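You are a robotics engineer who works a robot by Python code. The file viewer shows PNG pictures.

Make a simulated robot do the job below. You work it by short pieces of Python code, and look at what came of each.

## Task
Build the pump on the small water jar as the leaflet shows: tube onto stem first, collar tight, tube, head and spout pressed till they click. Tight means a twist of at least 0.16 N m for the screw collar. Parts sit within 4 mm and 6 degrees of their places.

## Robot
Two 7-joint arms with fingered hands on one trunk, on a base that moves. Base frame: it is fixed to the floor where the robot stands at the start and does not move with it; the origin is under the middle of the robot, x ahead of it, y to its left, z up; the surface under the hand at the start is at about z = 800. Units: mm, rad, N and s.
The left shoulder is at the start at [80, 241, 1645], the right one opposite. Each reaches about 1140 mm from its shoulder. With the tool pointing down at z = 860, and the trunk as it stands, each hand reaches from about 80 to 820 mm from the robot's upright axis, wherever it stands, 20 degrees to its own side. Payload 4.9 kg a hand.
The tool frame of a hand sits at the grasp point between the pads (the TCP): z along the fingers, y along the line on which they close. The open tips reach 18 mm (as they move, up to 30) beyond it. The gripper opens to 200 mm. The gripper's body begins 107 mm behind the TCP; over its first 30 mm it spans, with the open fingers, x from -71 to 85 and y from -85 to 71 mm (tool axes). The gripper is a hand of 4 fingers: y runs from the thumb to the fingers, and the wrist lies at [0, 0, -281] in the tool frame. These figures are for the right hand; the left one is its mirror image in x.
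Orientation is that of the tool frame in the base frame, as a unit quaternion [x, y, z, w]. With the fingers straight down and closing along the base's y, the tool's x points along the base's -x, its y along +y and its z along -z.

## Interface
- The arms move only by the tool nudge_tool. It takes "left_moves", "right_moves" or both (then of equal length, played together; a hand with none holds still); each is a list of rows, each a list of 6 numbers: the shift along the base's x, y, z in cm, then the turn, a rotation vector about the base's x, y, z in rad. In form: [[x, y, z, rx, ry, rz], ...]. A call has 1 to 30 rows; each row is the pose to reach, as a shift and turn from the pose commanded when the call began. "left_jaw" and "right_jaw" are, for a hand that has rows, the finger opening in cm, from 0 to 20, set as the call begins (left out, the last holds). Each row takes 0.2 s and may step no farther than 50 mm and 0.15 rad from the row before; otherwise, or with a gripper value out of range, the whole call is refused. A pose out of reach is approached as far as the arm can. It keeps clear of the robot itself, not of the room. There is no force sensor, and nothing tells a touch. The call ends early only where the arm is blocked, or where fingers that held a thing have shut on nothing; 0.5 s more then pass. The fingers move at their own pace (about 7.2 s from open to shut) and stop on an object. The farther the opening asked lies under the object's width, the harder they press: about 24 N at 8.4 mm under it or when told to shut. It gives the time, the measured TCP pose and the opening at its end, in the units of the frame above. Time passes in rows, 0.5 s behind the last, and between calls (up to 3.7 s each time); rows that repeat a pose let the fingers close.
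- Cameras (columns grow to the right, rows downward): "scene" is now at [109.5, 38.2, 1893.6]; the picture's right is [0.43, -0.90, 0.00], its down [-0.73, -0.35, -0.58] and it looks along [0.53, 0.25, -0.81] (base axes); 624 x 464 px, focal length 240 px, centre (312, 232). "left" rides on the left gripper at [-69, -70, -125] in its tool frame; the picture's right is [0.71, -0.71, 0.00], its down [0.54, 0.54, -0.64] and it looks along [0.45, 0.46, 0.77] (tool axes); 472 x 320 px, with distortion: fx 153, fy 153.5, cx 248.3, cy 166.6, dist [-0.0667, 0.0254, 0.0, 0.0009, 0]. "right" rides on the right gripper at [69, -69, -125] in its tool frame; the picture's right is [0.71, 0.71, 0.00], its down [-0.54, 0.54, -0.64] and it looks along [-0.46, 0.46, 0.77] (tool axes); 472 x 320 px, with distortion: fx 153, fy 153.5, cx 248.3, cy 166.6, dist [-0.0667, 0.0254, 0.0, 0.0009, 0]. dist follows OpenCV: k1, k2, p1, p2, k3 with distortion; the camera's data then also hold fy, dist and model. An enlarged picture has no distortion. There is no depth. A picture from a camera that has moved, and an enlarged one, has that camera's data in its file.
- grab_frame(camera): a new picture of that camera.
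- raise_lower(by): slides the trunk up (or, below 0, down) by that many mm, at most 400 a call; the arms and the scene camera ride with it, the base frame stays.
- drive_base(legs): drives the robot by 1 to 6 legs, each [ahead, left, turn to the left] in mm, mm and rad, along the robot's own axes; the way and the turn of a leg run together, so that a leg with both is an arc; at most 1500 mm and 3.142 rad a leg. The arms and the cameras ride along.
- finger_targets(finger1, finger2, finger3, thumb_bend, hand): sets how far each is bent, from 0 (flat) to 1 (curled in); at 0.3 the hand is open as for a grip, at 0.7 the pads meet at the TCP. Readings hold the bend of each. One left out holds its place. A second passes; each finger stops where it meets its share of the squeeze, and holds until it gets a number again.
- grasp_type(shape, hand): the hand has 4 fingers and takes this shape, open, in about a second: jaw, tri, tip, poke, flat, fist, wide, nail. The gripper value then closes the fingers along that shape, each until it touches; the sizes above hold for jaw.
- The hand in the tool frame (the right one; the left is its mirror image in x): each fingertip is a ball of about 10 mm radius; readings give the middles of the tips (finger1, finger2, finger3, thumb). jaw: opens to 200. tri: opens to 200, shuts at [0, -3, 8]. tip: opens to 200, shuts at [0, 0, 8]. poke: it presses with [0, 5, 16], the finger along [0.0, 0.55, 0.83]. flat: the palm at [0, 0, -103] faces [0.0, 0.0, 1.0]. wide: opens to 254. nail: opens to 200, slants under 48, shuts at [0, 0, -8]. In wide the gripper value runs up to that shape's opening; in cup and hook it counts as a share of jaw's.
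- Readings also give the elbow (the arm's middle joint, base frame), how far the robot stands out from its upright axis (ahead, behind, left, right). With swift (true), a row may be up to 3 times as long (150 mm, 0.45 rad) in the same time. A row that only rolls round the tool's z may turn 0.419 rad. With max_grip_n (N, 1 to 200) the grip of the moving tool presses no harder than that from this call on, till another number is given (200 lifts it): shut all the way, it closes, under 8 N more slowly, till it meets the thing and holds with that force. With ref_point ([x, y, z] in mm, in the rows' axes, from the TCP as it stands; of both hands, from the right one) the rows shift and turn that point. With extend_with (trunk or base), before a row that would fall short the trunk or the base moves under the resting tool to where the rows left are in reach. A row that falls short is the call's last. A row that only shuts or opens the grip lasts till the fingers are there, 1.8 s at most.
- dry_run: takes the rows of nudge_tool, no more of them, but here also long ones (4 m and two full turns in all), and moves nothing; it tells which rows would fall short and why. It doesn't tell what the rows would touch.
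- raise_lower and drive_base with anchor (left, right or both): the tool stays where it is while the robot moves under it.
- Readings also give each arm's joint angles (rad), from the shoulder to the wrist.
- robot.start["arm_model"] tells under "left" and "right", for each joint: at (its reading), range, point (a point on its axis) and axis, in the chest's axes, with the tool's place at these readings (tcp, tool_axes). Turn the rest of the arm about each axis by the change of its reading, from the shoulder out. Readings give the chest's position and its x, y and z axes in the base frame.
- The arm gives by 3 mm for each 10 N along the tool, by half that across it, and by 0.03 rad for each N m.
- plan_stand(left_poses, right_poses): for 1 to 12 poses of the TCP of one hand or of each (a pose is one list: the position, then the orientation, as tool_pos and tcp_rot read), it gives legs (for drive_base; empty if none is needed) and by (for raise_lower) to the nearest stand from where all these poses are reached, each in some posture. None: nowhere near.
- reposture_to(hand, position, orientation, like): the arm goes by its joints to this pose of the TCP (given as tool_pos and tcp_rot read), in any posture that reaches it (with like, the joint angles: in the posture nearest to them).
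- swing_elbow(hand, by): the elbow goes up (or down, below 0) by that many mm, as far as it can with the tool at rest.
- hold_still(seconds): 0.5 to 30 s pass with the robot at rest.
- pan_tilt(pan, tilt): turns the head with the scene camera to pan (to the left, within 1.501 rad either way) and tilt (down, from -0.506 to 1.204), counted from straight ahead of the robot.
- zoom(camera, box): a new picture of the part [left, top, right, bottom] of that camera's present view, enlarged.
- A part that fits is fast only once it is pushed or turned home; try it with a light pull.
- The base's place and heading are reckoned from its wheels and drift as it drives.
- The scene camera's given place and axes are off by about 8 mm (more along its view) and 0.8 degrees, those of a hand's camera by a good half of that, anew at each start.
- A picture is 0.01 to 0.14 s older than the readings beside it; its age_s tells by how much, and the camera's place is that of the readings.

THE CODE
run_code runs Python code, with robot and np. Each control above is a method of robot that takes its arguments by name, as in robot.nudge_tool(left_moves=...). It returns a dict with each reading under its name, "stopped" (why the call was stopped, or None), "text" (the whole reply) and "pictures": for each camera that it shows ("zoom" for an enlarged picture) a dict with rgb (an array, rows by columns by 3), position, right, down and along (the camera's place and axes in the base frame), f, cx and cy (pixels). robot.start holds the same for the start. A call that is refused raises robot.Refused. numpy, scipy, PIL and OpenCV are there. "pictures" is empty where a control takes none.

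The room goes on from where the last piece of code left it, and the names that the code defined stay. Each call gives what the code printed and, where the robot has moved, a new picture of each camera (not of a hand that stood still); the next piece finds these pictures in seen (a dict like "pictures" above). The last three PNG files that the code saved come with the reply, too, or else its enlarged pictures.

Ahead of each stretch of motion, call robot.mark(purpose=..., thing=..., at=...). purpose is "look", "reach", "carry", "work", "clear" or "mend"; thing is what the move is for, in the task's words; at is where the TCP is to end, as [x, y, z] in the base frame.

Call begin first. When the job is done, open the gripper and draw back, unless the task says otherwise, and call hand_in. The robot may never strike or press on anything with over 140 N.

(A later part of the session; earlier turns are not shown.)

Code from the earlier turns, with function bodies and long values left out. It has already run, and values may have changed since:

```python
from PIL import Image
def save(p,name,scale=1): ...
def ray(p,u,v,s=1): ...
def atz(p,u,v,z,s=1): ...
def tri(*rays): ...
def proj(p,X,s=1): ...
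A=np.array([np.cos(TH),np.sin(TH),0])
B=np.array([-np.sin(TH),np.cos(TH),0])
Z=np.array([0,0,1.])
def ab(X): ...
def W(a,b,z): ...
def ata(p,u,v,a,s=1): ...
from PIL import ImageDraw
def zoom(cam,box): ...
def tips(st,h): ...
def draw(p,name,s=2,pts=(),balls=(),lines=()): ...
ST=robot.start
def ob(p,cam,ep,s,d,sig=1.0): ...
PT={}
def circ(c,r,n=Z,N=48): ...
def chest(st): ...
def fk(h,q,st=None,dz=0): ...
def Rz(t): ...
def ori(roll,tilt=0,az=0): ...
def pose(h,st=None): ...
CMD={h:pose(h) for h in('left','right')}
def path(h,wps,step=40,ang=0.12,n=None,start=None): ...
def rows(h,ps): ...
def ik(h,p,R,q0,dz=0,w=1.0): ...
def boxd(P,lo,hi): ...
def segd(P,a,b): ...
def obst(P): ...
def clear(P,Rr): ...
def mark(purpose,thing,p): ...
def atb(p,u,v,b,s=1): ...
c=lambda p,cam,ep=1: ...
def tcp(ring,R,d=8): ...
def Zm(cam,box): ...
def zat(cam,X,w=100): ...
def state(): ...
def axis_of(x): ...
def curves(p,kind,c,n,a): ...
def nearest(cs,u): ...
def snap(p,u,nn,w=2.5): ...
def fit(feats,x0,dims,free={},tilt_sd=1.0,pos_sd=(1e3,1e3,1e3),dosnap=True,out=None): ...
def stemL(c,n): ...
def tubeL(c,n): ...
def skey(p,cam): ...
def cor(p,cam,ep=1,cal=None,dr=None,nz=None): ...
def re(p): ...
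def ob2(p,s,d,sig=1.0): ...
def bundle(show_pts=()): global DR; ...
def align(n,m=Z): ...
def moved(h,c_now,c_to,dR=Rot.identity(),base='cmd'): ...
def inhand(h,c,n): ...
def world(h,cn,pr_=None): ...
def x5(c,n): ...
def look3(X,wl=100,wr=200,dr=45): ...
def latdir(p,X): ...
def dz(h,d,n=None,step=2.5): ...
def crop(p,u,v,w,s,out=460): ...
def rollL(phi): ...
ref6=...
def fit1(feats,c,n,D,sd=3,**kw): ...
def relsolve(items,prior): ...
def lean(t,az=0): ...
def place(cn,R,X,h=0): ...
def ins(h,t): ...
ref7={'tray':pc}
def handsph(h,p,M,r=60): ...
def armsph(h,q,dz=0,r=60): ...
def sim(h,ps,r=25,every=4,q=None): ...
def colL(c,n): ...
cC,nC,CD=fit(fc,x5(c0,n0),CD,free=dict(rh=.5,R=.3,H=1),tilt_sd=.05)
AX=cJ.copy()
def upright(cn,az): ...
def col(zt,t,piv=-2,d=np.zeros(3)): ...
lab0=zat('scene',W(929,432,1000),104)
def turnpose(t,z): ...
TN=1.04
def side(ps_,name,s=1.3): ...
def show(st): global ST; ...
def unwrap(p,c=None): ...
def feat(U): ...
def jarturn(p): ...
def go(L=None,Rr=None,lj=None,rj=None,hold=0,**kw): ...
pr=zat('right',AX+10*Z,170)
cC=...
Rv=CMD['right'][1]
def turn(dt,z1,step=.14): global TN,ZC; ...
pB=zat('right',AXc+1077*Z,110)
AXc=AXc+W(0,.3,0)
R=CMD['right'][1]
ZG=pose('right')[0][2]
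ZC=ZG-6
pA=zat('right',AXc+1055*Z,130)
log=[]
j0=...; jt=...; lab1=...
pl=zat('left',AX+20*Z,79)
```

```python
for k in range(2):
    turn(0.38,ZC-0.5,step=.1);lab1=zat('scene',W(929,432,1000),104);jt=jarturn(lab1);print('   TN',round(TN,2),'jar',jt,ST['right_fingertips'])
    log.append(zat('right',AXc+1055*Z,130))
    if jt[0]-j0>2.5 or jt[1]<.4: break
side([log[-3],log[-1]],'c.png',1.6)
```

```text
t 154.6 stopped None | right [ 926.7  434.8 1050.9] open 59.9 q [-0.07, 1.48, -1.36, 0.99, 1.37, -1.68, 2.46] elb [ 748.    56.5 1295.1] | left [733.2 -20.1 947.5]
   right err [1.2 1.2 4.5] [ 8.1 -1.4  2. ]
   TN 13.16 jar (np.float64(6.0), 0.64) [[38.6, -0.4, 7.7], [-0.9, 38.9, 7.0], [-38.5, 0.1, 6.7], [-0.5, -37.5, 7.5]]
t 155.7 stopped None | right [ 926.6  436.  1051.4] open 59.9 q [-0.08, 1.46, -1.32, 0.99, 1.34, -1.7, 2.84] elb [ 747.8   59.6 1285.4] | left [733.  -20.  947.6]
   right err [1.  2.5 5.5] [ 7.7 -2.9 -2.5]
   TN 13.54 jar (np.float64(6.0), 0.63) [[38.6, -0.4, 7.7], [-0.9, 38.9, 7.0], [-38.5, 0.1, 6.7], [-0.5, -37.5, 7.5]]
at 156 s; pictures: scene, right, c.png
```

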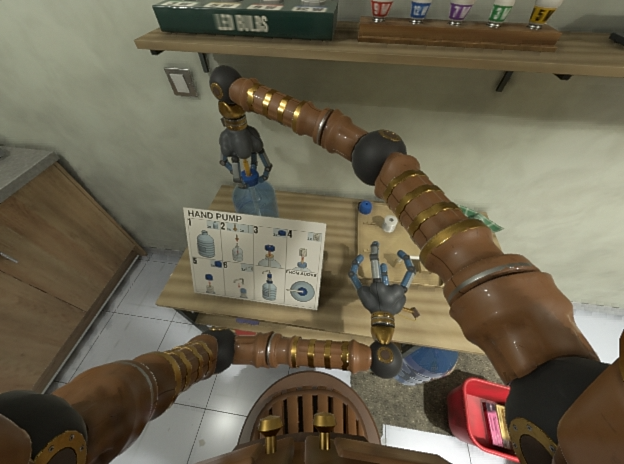

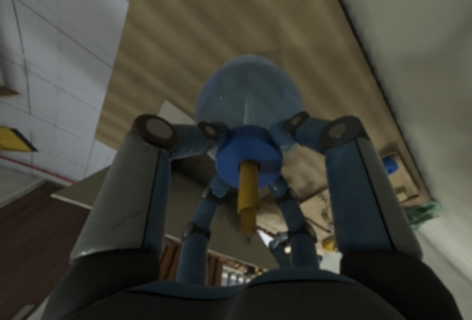

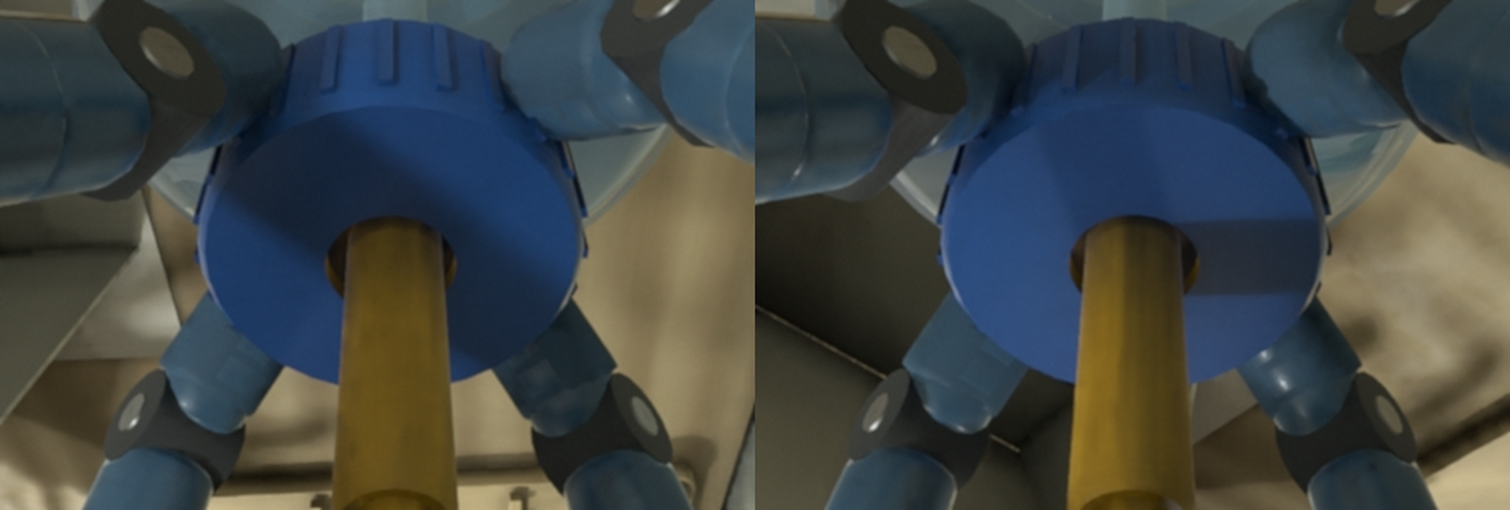

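```python
p,R=CMD['right']
st=go(None,[(AXc+1049*Z,R),(AXc+1051*Z,R),(AXc+1051*Z,R),(AXc+1051*Z,R)]+[(AXc+1051*Z,Rz(t)*R) for t in np.linspace(0,3.2,9)[1:]],rj=84)
R=CMD['right'][1]
st=go(None,[(AXc+1051*Z,R)],rj=0,max_grip_n=14)
ZG=pose('right')[0][2];ZC=ZG-6.5
st=go(None,[(AXc+(ZC+3)*Z,R),(AXc+ZC*Z,R)])
lab1=zat('scene',W(929,432,1000),104);j0=jarturn(lab1)[0];print(j0)
pA=zat('right',AXc+1055*Z,130);log=[]
for k in range(10):
    turn(0.27,ZG-6.8-0.15*k,step=.1);lab1=zat('scene',W(929,432,1000),104);jt=jarturn(lab1);print('   TN',round(TN,2),'jar',jt)
    log.append(zat('right',AXc+1055*Z,130))
    if jt[0]-j0>2.5 or jt[1]<.4 or ST['right_joint angles'][6]>2.6 or ab((pose('right')[1]*CMD['right'][1].inv()).as_rotvec())[2]>0.018: break
    j0=jt[0]
print(ST['right_fingertips'])
pl=zat('left',AX+20*Z,79);draw(pl,'a.png',2);side([lab0,lab1],'b.png');side([pA,log[-1]],'c.png',1.6)
```

```text
t 158.8 stopped None | right [ 925.   433.2 1052.9] open 85.0 q [-0.07, 1.54, -1.46, 0.97, 1.48, -1.64, -0.36] elb [ 750.    55.5 1312.1] | left [733.4 -20.  947.4]
   right err [-0.5 -0.4  1.9] [-1.5  6.2 -4.6]
t 160.5 stopped None | right [ 924.8  433.3 1052.5] open 61.0 q [-0.08, 1.54, -1.46, 0.97, 1.48, -1.64, -0.36] elb [ 747.7   58.7 1313.5] | left [733.4 -19.9 947.4]
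   right err [-0.7 -0.2  1.5] [-3.5  6.3 -4.6]
t 161.2 stopped None | right [ 925.6  434.2 1052.2] open 61.8 q [-0.08, 1.53, -1.46, 0.96, 1.48, -1.64, -0.36] elb [ 747.6   60.5 1312.7] | left [732.9 -20.4 947.6]
   right err [0.1 0.6 6.2] [-3.6  4.3 -4.6]
6.5
t 162.2 stopped None | right [ 925.7  434.1 1052. ] open 61.8 q [-0.08, 1.54, -1.47, 0.96, 1.49, -1.64, -0.09] elb [ 746.5   60.4 1313.9] | left [733.1 -20.1 947.6]
   right err [0.2 0.6 6.3] [-4.5  7.2 -1. ]
   TN 13.81 jar (np.float64(6.5), 0.64)
t 163.1 stopped None | right [ 926.   434.3 1051.8] open 61.4 q [-0.08, 1.53, -1.47, 0.96, 1.49, -1.63, 0.17] elb [ 744.6   57.7 1313.4] | left [733.  -20.1 947.6]
   right err [0.5 0.8 6.2] [2.1 5.6 5.7]
   TN 14.08 jar (np.float64(6.5), 0.63)
t 164.1 stopped None | right [ 925.6  434.  1051.7] open 61.4 q [-0.07, 1.52, -1.45, 0.97, 1.47, -1.64, 0.44] elb [ 746.2   57.7 1309.5] | left [733.  -20.3 947.5]
   right err [0.  0.4 6.3] [2.8 5.3 7.2]
   TN 14.35 jar (np.float64(9.0), 0.61)
t 165.1 stopped None | right [ 927.2  434.5 1051.7] open 61.4 q [-0.08, 1.53, -1.46, 0.96, 1.48, -1.64, 0.71] elb [ 745.3   57.3 1309.8] | left [733.2 -20.2 947.6]
   right err [1.7 0.9 6.5] [-1.3  8.4  5.5]
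   TN 14.62 jar (np.float64(-1.0), 0.52)
t 166.1 stopped None | right [ 926.2  433.7 1050.8] open 61.4 q [-0.07, 1.52, -1.44, 0.97, 1.46, -1.64, 0.98] elb [ 748.9   54.5 1307.6] | left [733.  -20.1 947.5]
   right err [0.7 0.2 5.7] [ 9.9  1.6 10.5]
   TN 14.89 jar (np.float64(-2.0), 0.65)
t 167.2 stopped None | right [ 924.6  436.  1052.1] open 61.7 q [-0.07, 1.52, -1.44, 0.97, 1.46, -1.64, 1.25] elb [ 744.3   55.2 1307.8] | left [733.  -20.3 947.7]
   right err [-1.   2.5  7.1] [ 2.8 -0.3  5.5]
   TN 15.16 jar (np.float64(11.0), 0.53)
[[38.3, 0.4, 6.9], [-1.1, 38.6, 7.1], [-40.3, 0.1, 6.9], [0.0, -37.8, 7.0]]
at 167 s; pictures: scene, right, a.png, b.png, c.png
```

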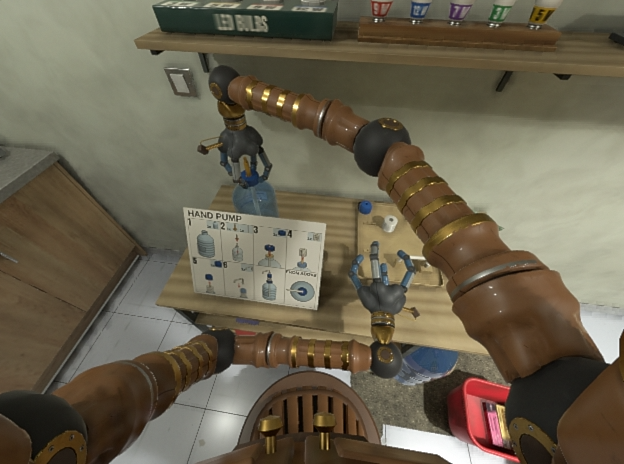

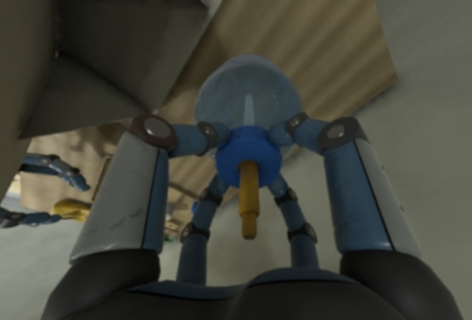

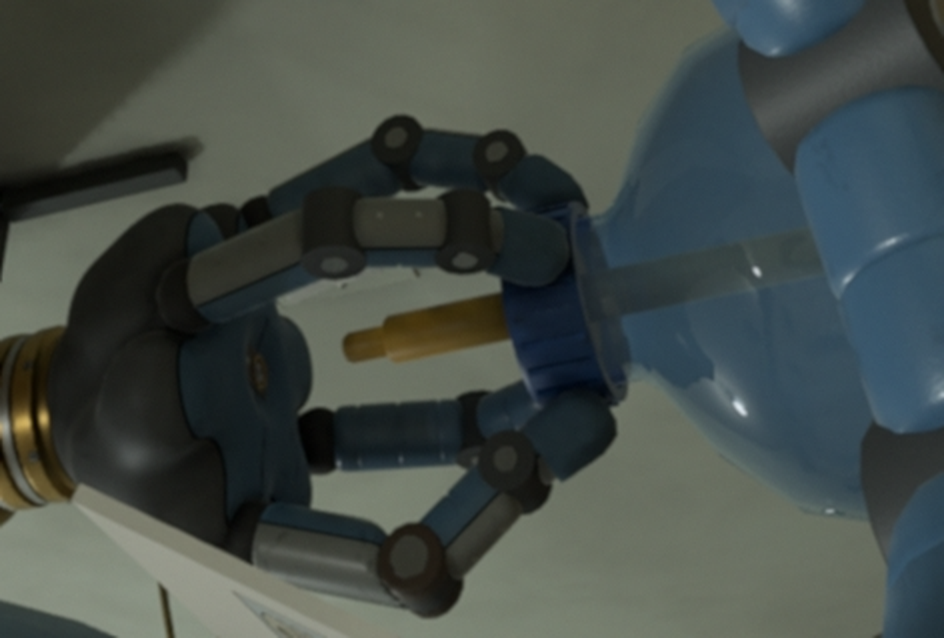

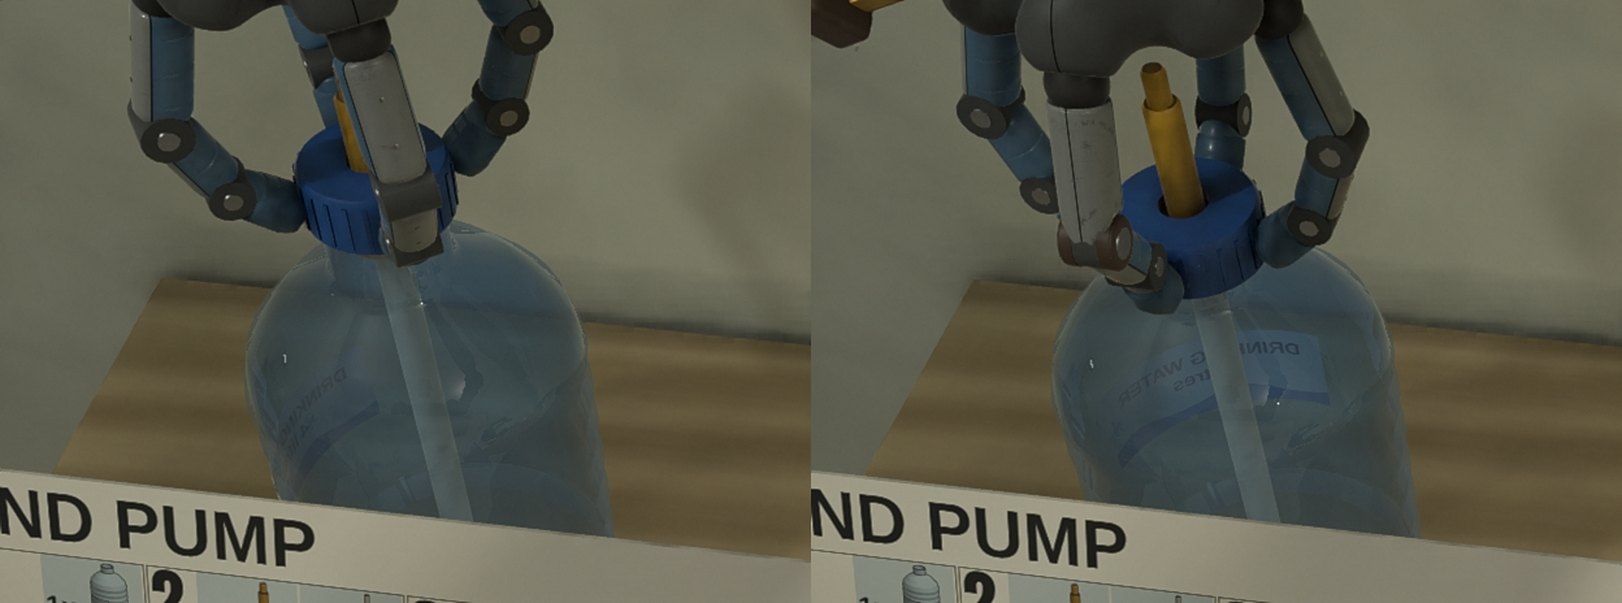

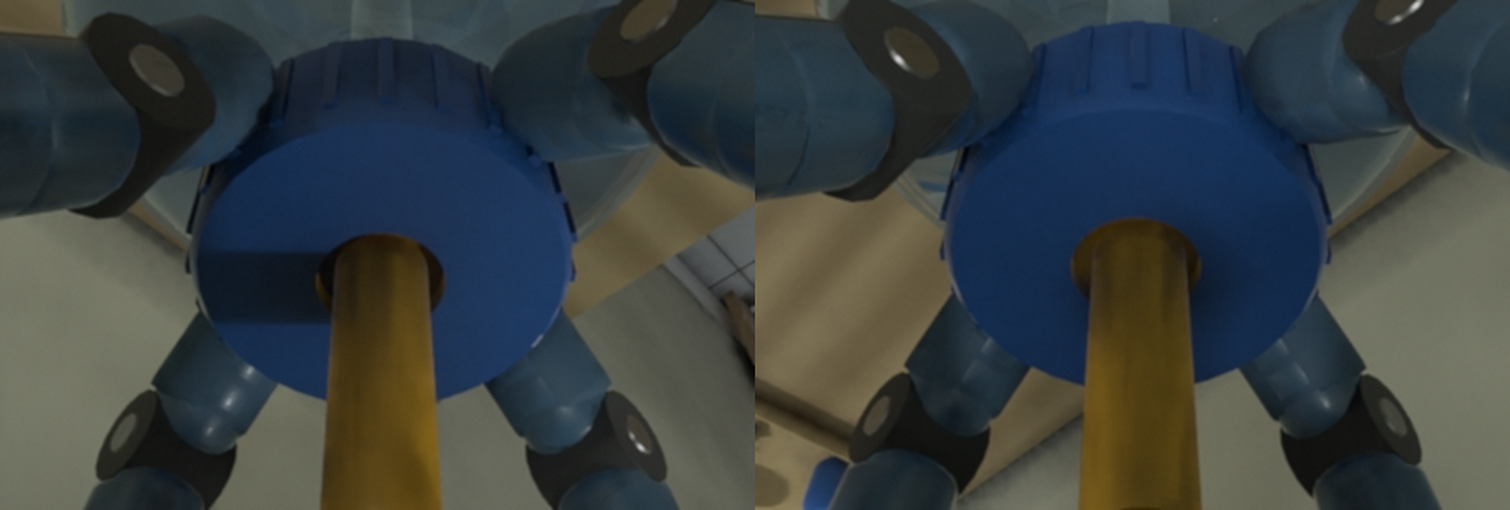

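```python
PH=np.radians(np.arange(-40,130,.25))
def strip(items,name):
    U=np.concatenate([unwrap(p,c) for p,c in items],0);im=Image.fromarray(np.clip((U-np.median(U))*4+128,0,255).astype(np.uint8)).resize((U.shape[1]*2,U.shape[0]*2));d=ImageDraw.Draw(im)
    for a_ in range(-30,130,10): x=(a_+40)*8;d.line([x,0,x,8],fill='red');d.text((x+2,8),str(a_),fill='yellow')
    im.save(name)
strip([(lab0,AX),(lab1,AXc+W(.3,.5,0))],'a.png')
```

```text
at 167 s; pictures: a.png
```

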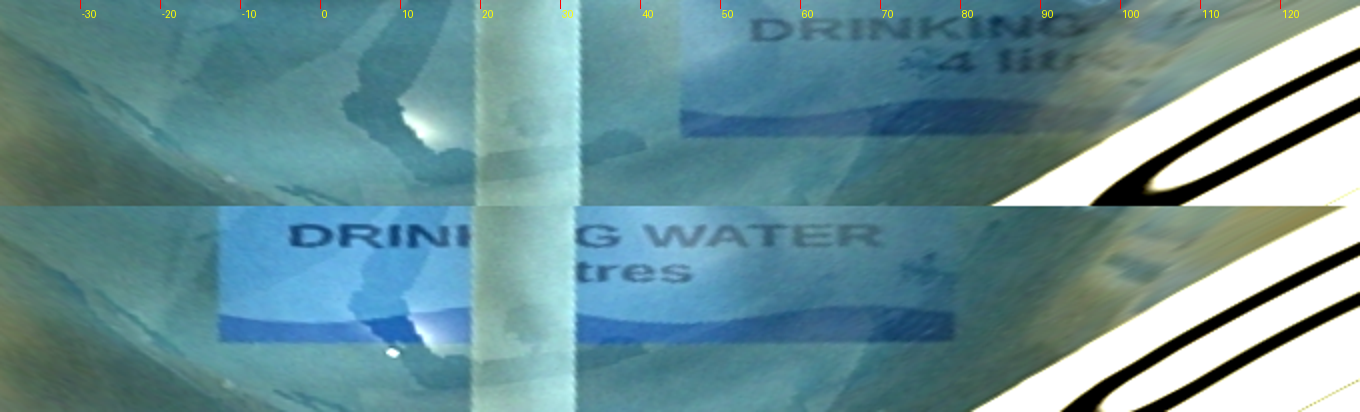

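```python
R=CMD['right'][1]
mark('mend','water jar',AXc+1053*Z)
st=go(None,[(AXc+1049*Z,R),(AXc+1053*Z,R),(AXc+1053*Z,R)]+[(AXc+1053*Z,Rz(t)*R) for t in np.linspace(0,np.radians(73),10)[1:]],rj=0,max_grip_n=22)
lab2=zat('scene',W(929,432,1000),104);pA=zat('right',AXc+1055*Z,130);Ra=pose('right')[1]
R=CMD['right'][1];ZC=1040
mark('work','collar',AXc+1052*Z)
st=go(None,[(AXc+z*Z,R) for z in(1049,1046,1043,1040)])
lab3=zat('scene',W(929,432,1000),104);Rb=pose('right')[1]
turn(np.radians(15),1040,step=.05)
lab4=zat('scene',W(929,432,1000),104);pB=zat('right',AXc+1055*Z,130);Rc=pose('right')[1]
print('hand turned',np.degrees((Rc*Rb.inv()).as_rotvec()[2]))
strip([(l,AXc+W(.3,.5,0)) for l in(lab1,lab2,lab3,lab4)],'a.png');side([pA,pB],'c.png',1.6)
```

```text
t 170.0 stopped None | right [ 926.2  433.4 1052.5] open 61.1 q [-0.07, 1.53, -1.46, 0.98, 1.48, -1.64, -0.01] elb [ 748.8   54.  1312.2] | left [733.4 -19.9 947.4]
   right err [ 0.6 -0.1 -0.5] [-1.4  2.4  2.8]
t 171.1 stopped None | right [ 928.3  433.6 1051.2] open 62.2 q [-0.08, 1.52, -1.46, 0.96, 1.47, -1.64, -0.02] elb [ 745.1   55.5 1311. ] | left [732.9 -20.2 947.3]
   right err [ 2.7  0.1 11.2] [ 1.9 -0.5 -1.2]
t 172.7 stopped None | right [ 925.7  434.5 1051.5] open 62.8 q [-0.07, 1.53, -1.46, 0.97, 1.48, -1.63, 0.23] elb [ 747.8   57.3 1308.8] | left [733.  -20.3 947.5]
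   right err [ 0.1  0.9 11.5] [ 7.5  7.7 18.5]
hand turned -13.869935848810762
at 173 s; pictures: scene, right, a.png, c.png
```

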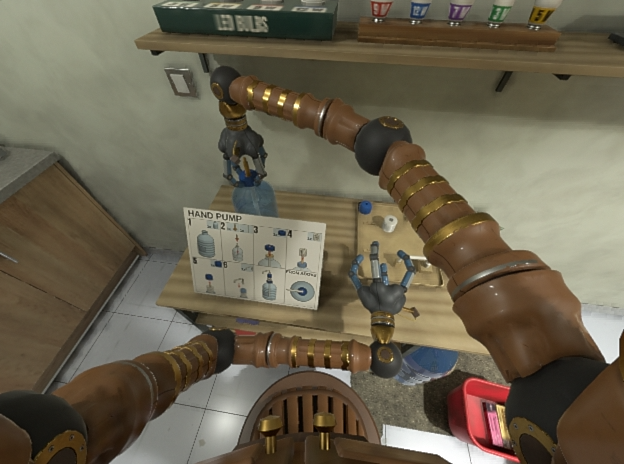

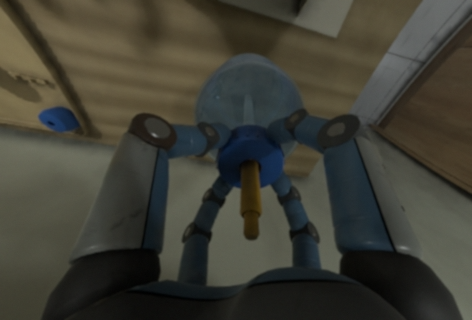

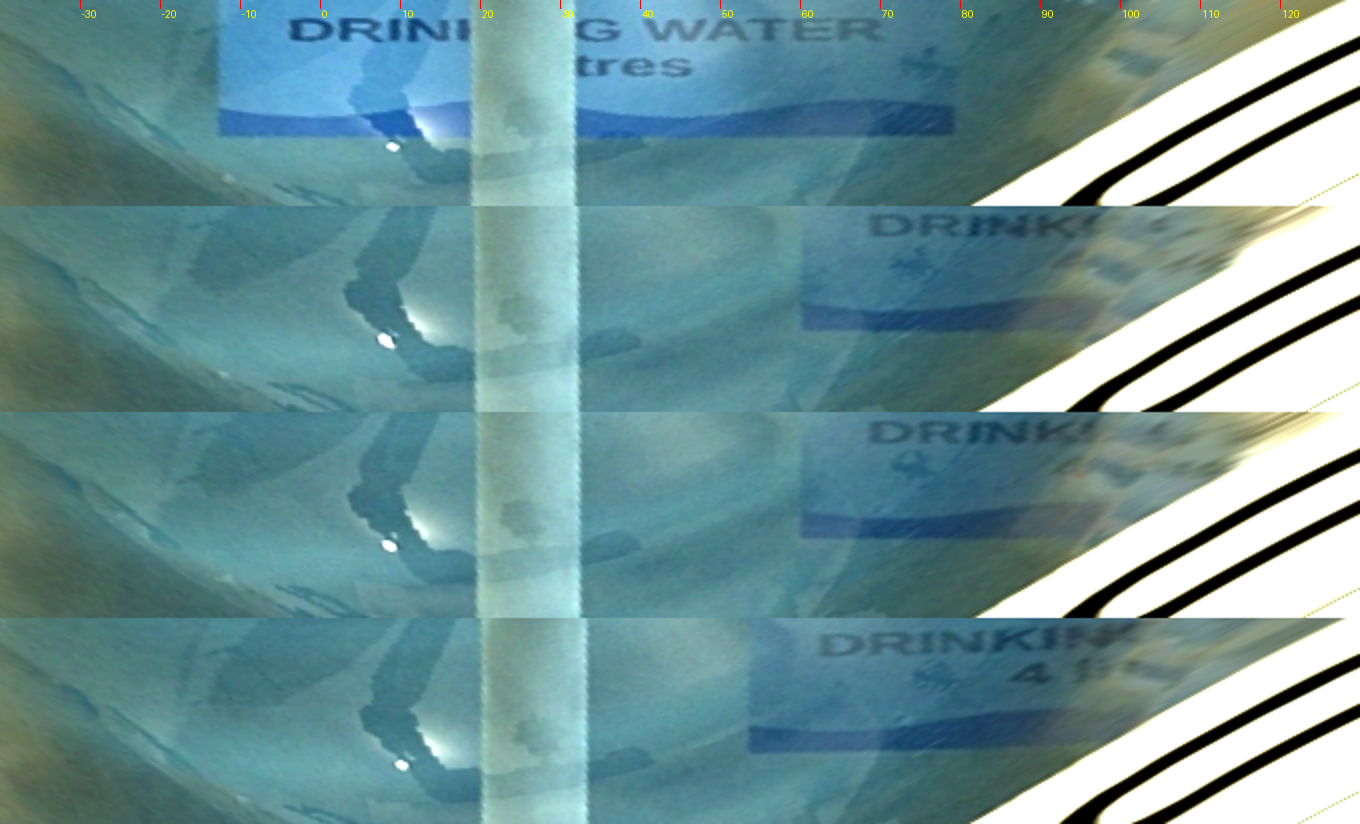

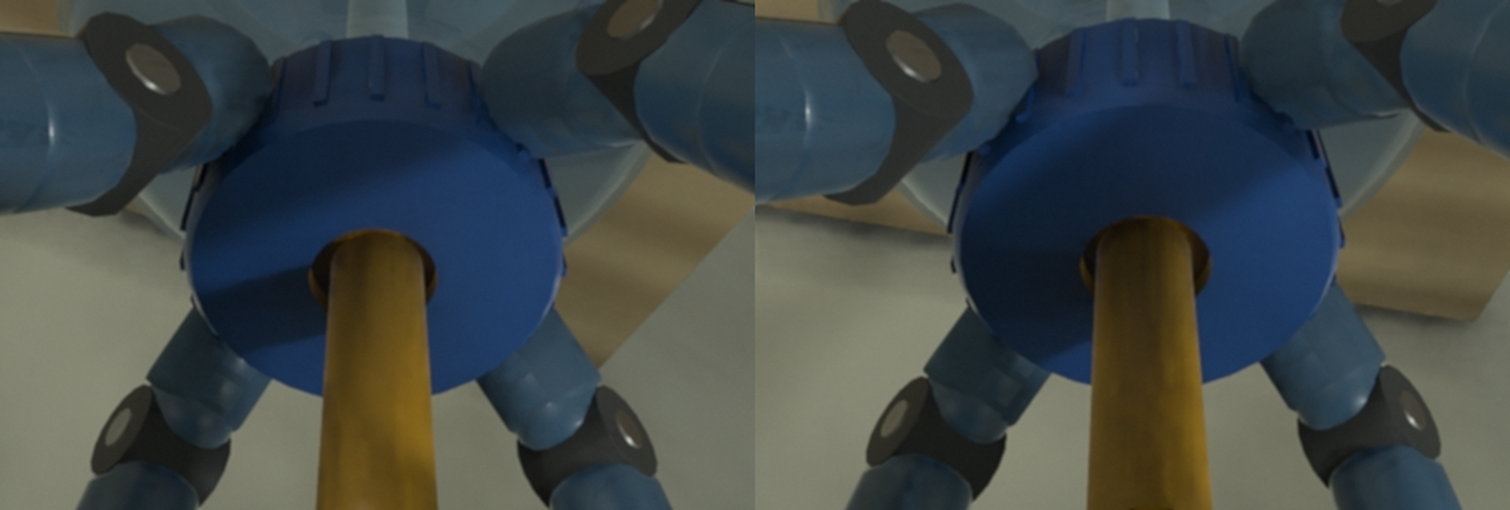

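```python
R=Rz(0.03)*CMD['right'][1];cam=ab(R.apply([69,-69,0]));azc=np.degrees(np.arctan2(cam[1],cam[0]));print('camera azimuth',azc)
out=W(*(cam/np.linalg.norm(cam)));az=azc+180
PB=PT['bell2'].copy();RB=ori(-20,24,25);GB=np.r_[PB[:2],803.7+27]
p0=AXc+1052*Z
P1=path('right',[(p0+14*out+10*Z,lean(8,az)*R),(p0+50*out+26*Z,lean(15,az)*R),(p0+100*out+36*Z,lean(18,az)*R),(W(850,230,1100),ori(-18,22,25)),(W(885,40,1060),RB),(tcp(GB+110*Z-30*A+20*B,RB),RB),(tcp(GB+52*Z,RB),RB)],step=32,ang=.07,start=(p0,R))
sim('right',P1,r=60,every=40)
def pumpclear(ps_,r,parts):
    m=[]
    for p,Rr_ in ps_:
        P,rr=handsph('right',p,Rr_.as_matrix(),r);P,rr=np.delete(P,20,0),np.delete(rr,20)
        rad=np.linalg.norm((P-AXc)[:,:2],axis=1)
        m.append(int(min((np.hypot(np.maximum(rad-R_,0),np.maximum(np.maximum(z0-P[:,2],P[:,2]-z1),0))-rr).min() for R_,z0,z1 in parts)))
    return m
print(pumpclear(P1[:8],60,[(33,1030,1056),(8,1056,1125)]))
mark('clear','collar',P1[5][0])
st=go(None,[(AXc+1045*Z,R),(AXc+1050*Z,R)])
st=go(None,[(p0,R)]*7,rj=100)
ref9={'l':zat('left',AX+30*Z,79),'r':zat('right',AXc+1080*Z,200)}
mark('reach','bellows',tcp(GB,RB))
st=go(None,P1[:8]);st=go(None,P1[8:],rj=70)
pr=zat('right',PB-15*Z,130);ref9['s']=zat('scene',W(929,432,1020),104);ref9['l2']=zat('left',AX+30*Z,79)
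def belL(c,n): return [circ(c,9.2,n),circ(c,24.3,n),circ(c-49.5*n,24.3,n)]
draw(pr,'a.png',2,lines=belL(PB,Z));draw(ref9['s'],'b.png',2);draw(ref9['l2'],'c.png',2.5)
```

```text
camera azimuth -166.66649049724842
24 [1.18, 1.33, -1.78, 1.86, 1.06, -1.08, -0.23] shelf 214
min {'shelf': 23, 'wall': 86, 'table': 53, 'leaf': 14, 'jar': 19, 'other': 75, 'ik': 0}
[14, 8, 9, 19, 37, 43, 44, 51]
t 173.6 stopped None | right [ 926.5  435.4 1051.1] open 62.7 q [-0.08, 1.53, -1.46, 0.96, 1.48, -1.64, 0.21] elb [ 749.1   58.4 1315.5] | left [733.5 -19.8 947.7]
   right err [0.9 1.9 1.1] [0.3 6.3 1. ]
t 175.2 stopped None | right [ 925.4  434.3 1053.9] open 99.0 q [-0.08, 1.53, -1.46, 0.96, 1.48, -1.64, 0.22] elb [ 744.8   58.4 1312.6] | left [733.3 -20.  947.5]
   right err [-0.1  0.8  1.9] [-1.9  0.7 -1.3]
t 177.4 stopped None | right [ 834.3  347.3 1097.5] open 99.4 q [0.28, 1.6, -1.51, 1.84, 1.28, -1.58, 0.62] elb [ 777.3  -97.4 1340.9] | left [733.5 -20.  947.3]
   right err [-0.4  2.7  1.6] [-1.6  4.6  0.6]
t 181.9 stopped None | right [983.3 -92.5 892.6] open 70.6 q [1.19, 1.34, -1.78, 1.88, 1.06, -1.09, -0.22] elb [ 600.7 -439.6 1214.1] | left [734.1 -21.9 946.2]
   right err [2.5 2.3 2.6] [-0.3  2.  -4.2]
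at 182 s; pictures: scene, right, a.png, b.png, c.png
```

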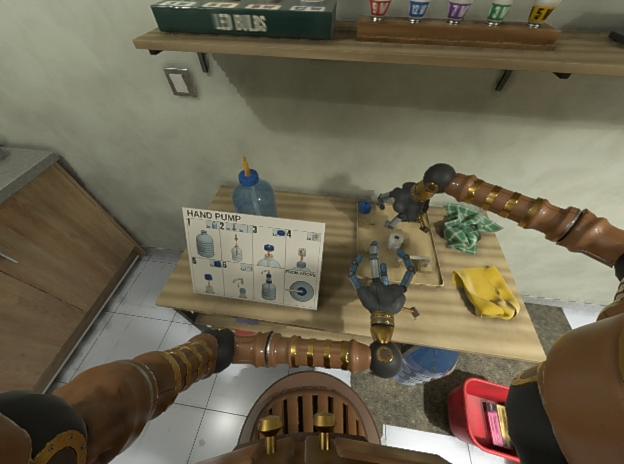

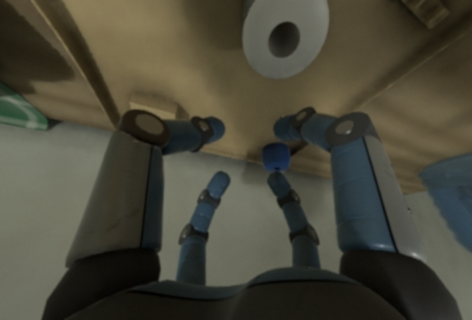

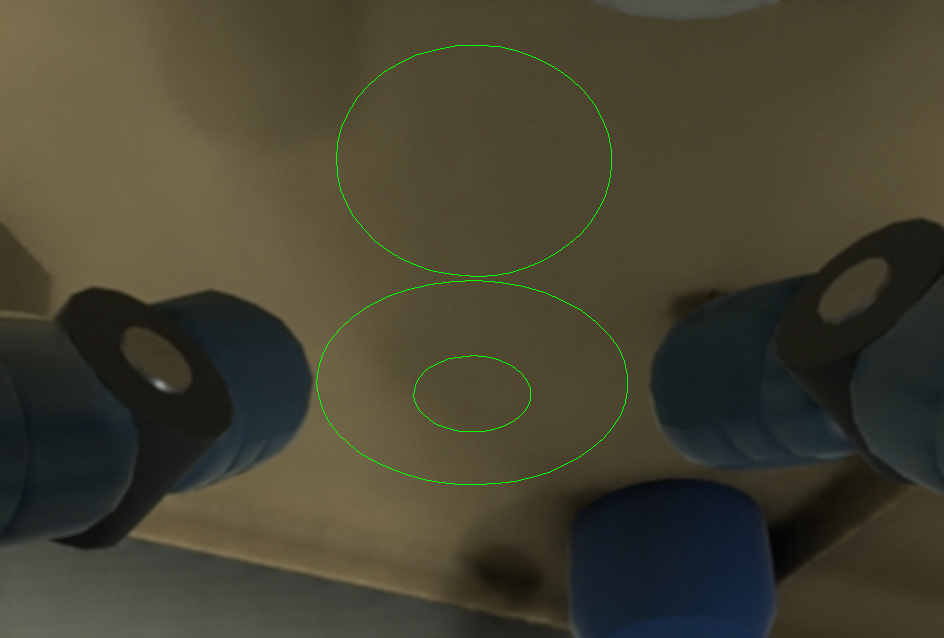

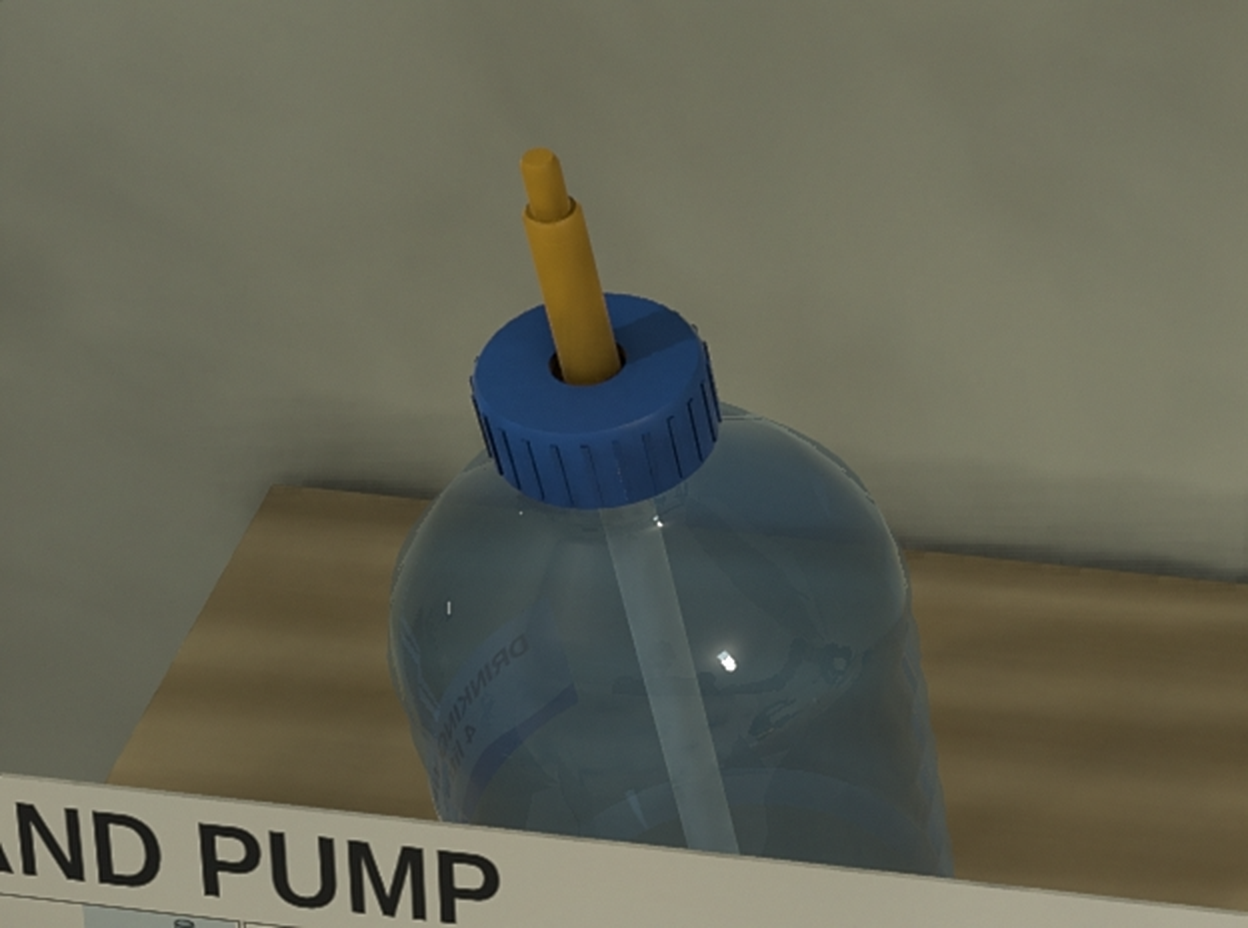

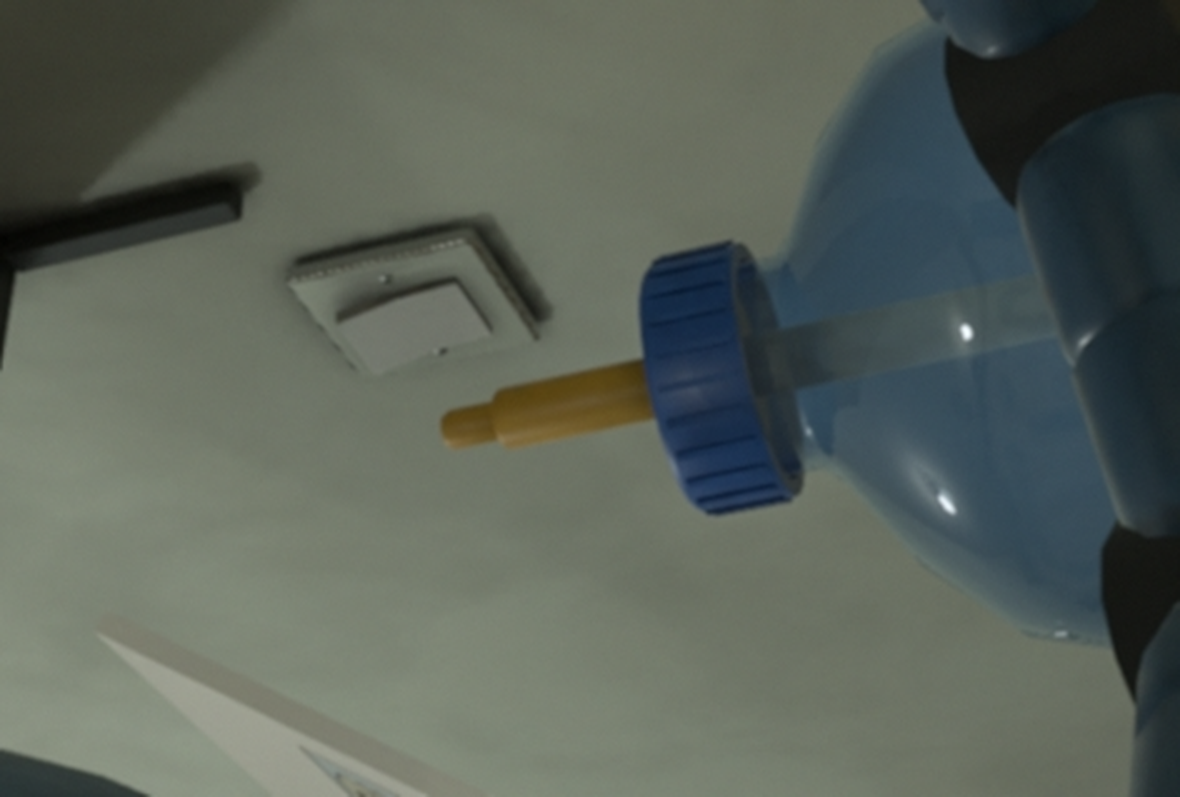

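```python
import os
fs_=sorted(f for f in os.listdir('.') if f.endswith('.png'));lf=[f for f in fs_ if 'left' in f];print(len(fs_),lf[-14:])
if lf:
    sel=lf[-12:];o=Image.new('RGB',(4*330,3*240))
    for i,f in enumerate(sel): o.paste(Image.open(f).crop((240,0,350,80)).resize((330,240)),(330*(i%4),240*(i//4)))
    o.save('c.png')
ps=zat('scene',W(910,-105,830),104);pr=zat('right',W(910,-105,850),170)
draw(ps,'a.png',2);draw(pr,'b.png',2)
```

```text
3 []
at 182 s; pictures: a.png, b.png
```

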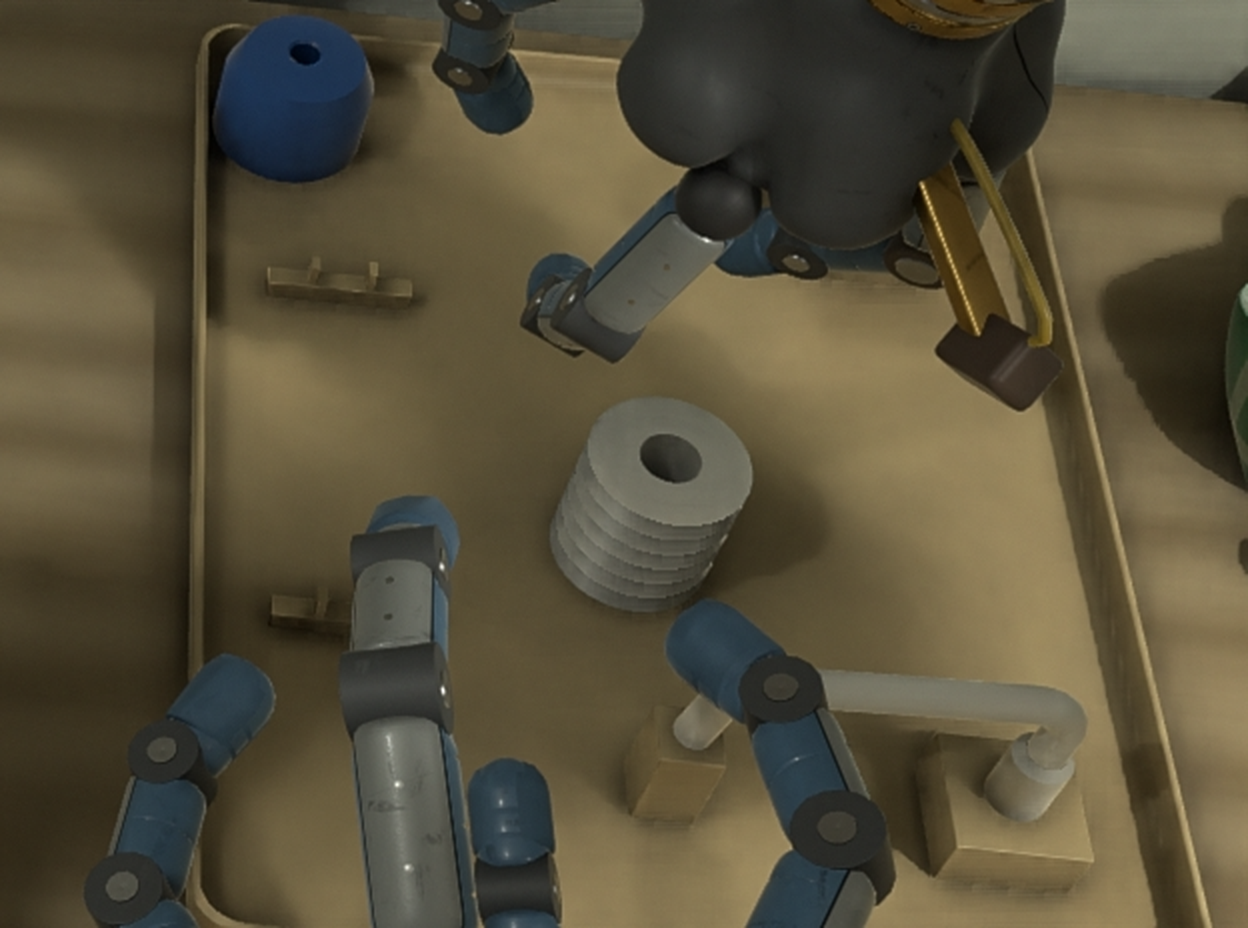

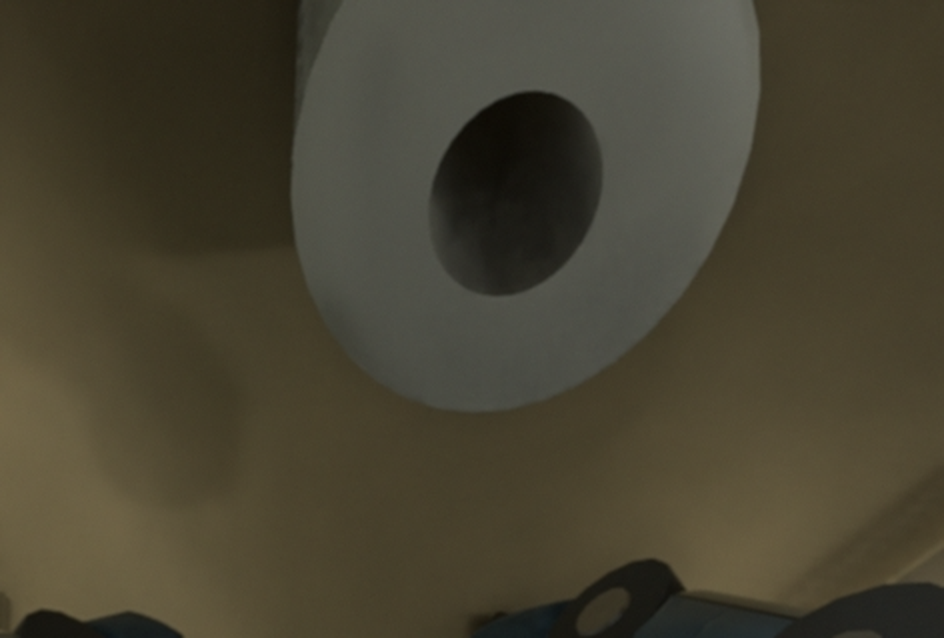

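```python
print(ab(atz(ps,670,458,853.3,2)))
for u in [(530,91),(602,170),(497,296),(429,215)]: print(ab(atz(pr,*u,853.3,2)))
Xb=atz(ps,670,458,853.3,2)
ps=zat('scene',Xb-20*Z,104); pl=zat('left',Xb-25*Z,79); pr=zat('right',Xb-10*Z,160)
draw(ps,'a.png',2);draw(pl,'b.png',2);draw(pr,'c.png',2)
```

```text
[ 896.2 -110.9  853.3]
[ 887.  -113.8  853.3]
[ 889.  -102.3  853.3]
[ 904.6 -105.2  853.3]
[ 900.8 -117.6  853.3]
at 182 s; pictures: a.png, b.png, c.png
```

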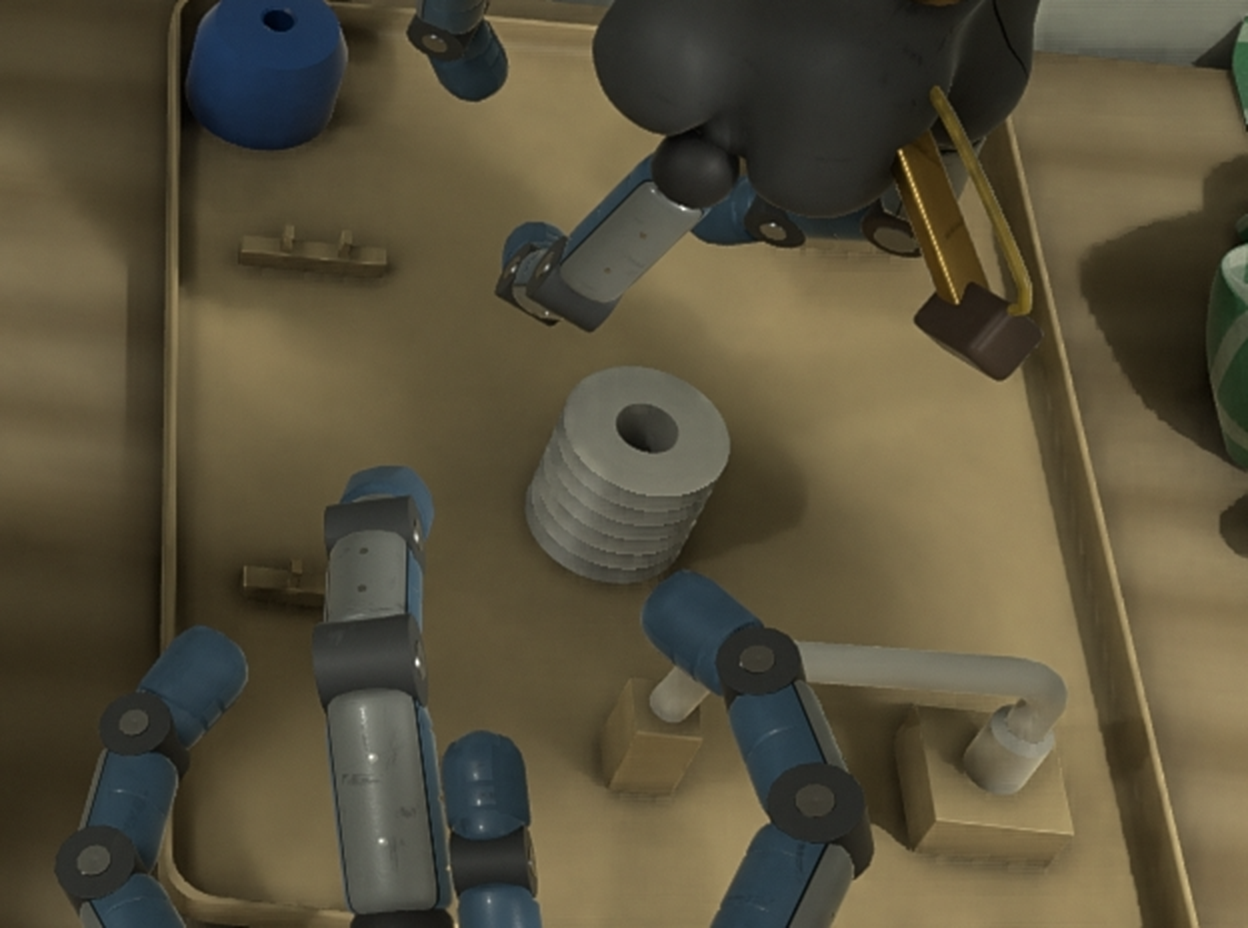

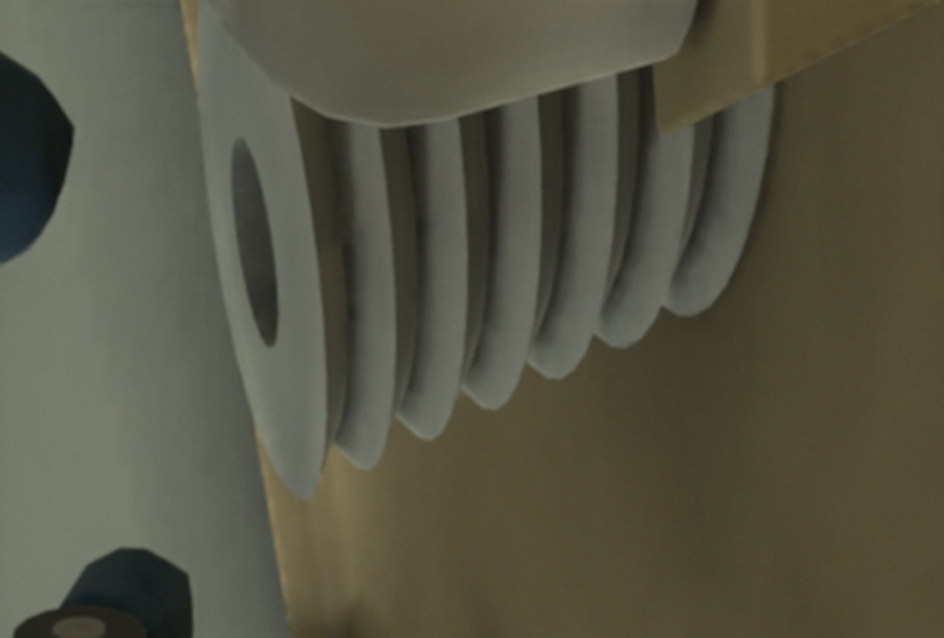

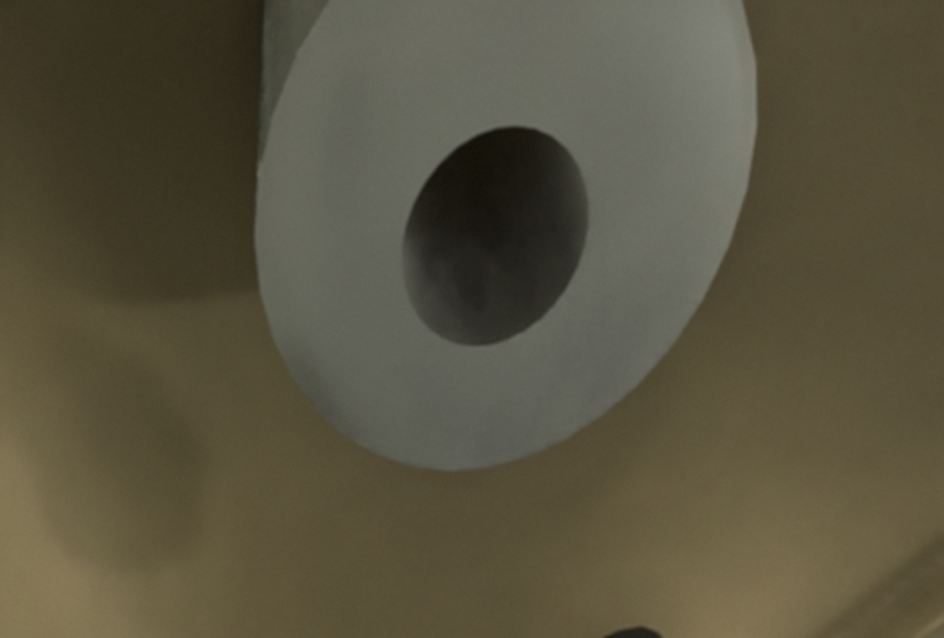

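```python
BD={'R':24.3,'r':9.2,'H':-49.5}
cB,nB,D=fit([(ps,2,'c',[0,'r'],[(617,428),(645,404),(678,430),(648,453)]),(ps,2,'c',[0,'R'],[(645,367),(729,440),(650,496),(565,425)]),
 (pl,2,'c',[0,'r'],[(240,139),(271,346),(236,240),(272,240)]),(pl,2,'c',[0,'R'],[(308,497),(320,280),(236,350)]),
 (pr,2,'c',[0,'r'],[(517,126),(588,210),(476,346),(403,255)]),(pr,2,'c',[0,'R'],[(757,100),(450,470),(256,240),(660,360)]),
 (pl,2,'c',['H','R'],[(773,120),(750,225),(690,316)])],x5(Xb,Z),BD,free={'R':1,'r':1,'H':2},tilt_sd=0.01)
BD=D
draw(ref6['ltray'],'a.png',2); draw(ref7['tray'],'b.png',2)
```

```text
c [895.36, -109.87, 854.14] tilt deg [-0.2, 0.18] sd [0.12, 0.09, 0.11] [0.35, 0.18] rms px 0.99 {'R': np.float64(25.39), 'r': np.float64(9.67), 'H': np.float64(-48.78)}
at 182 s; pictures: a.png, b.png
```

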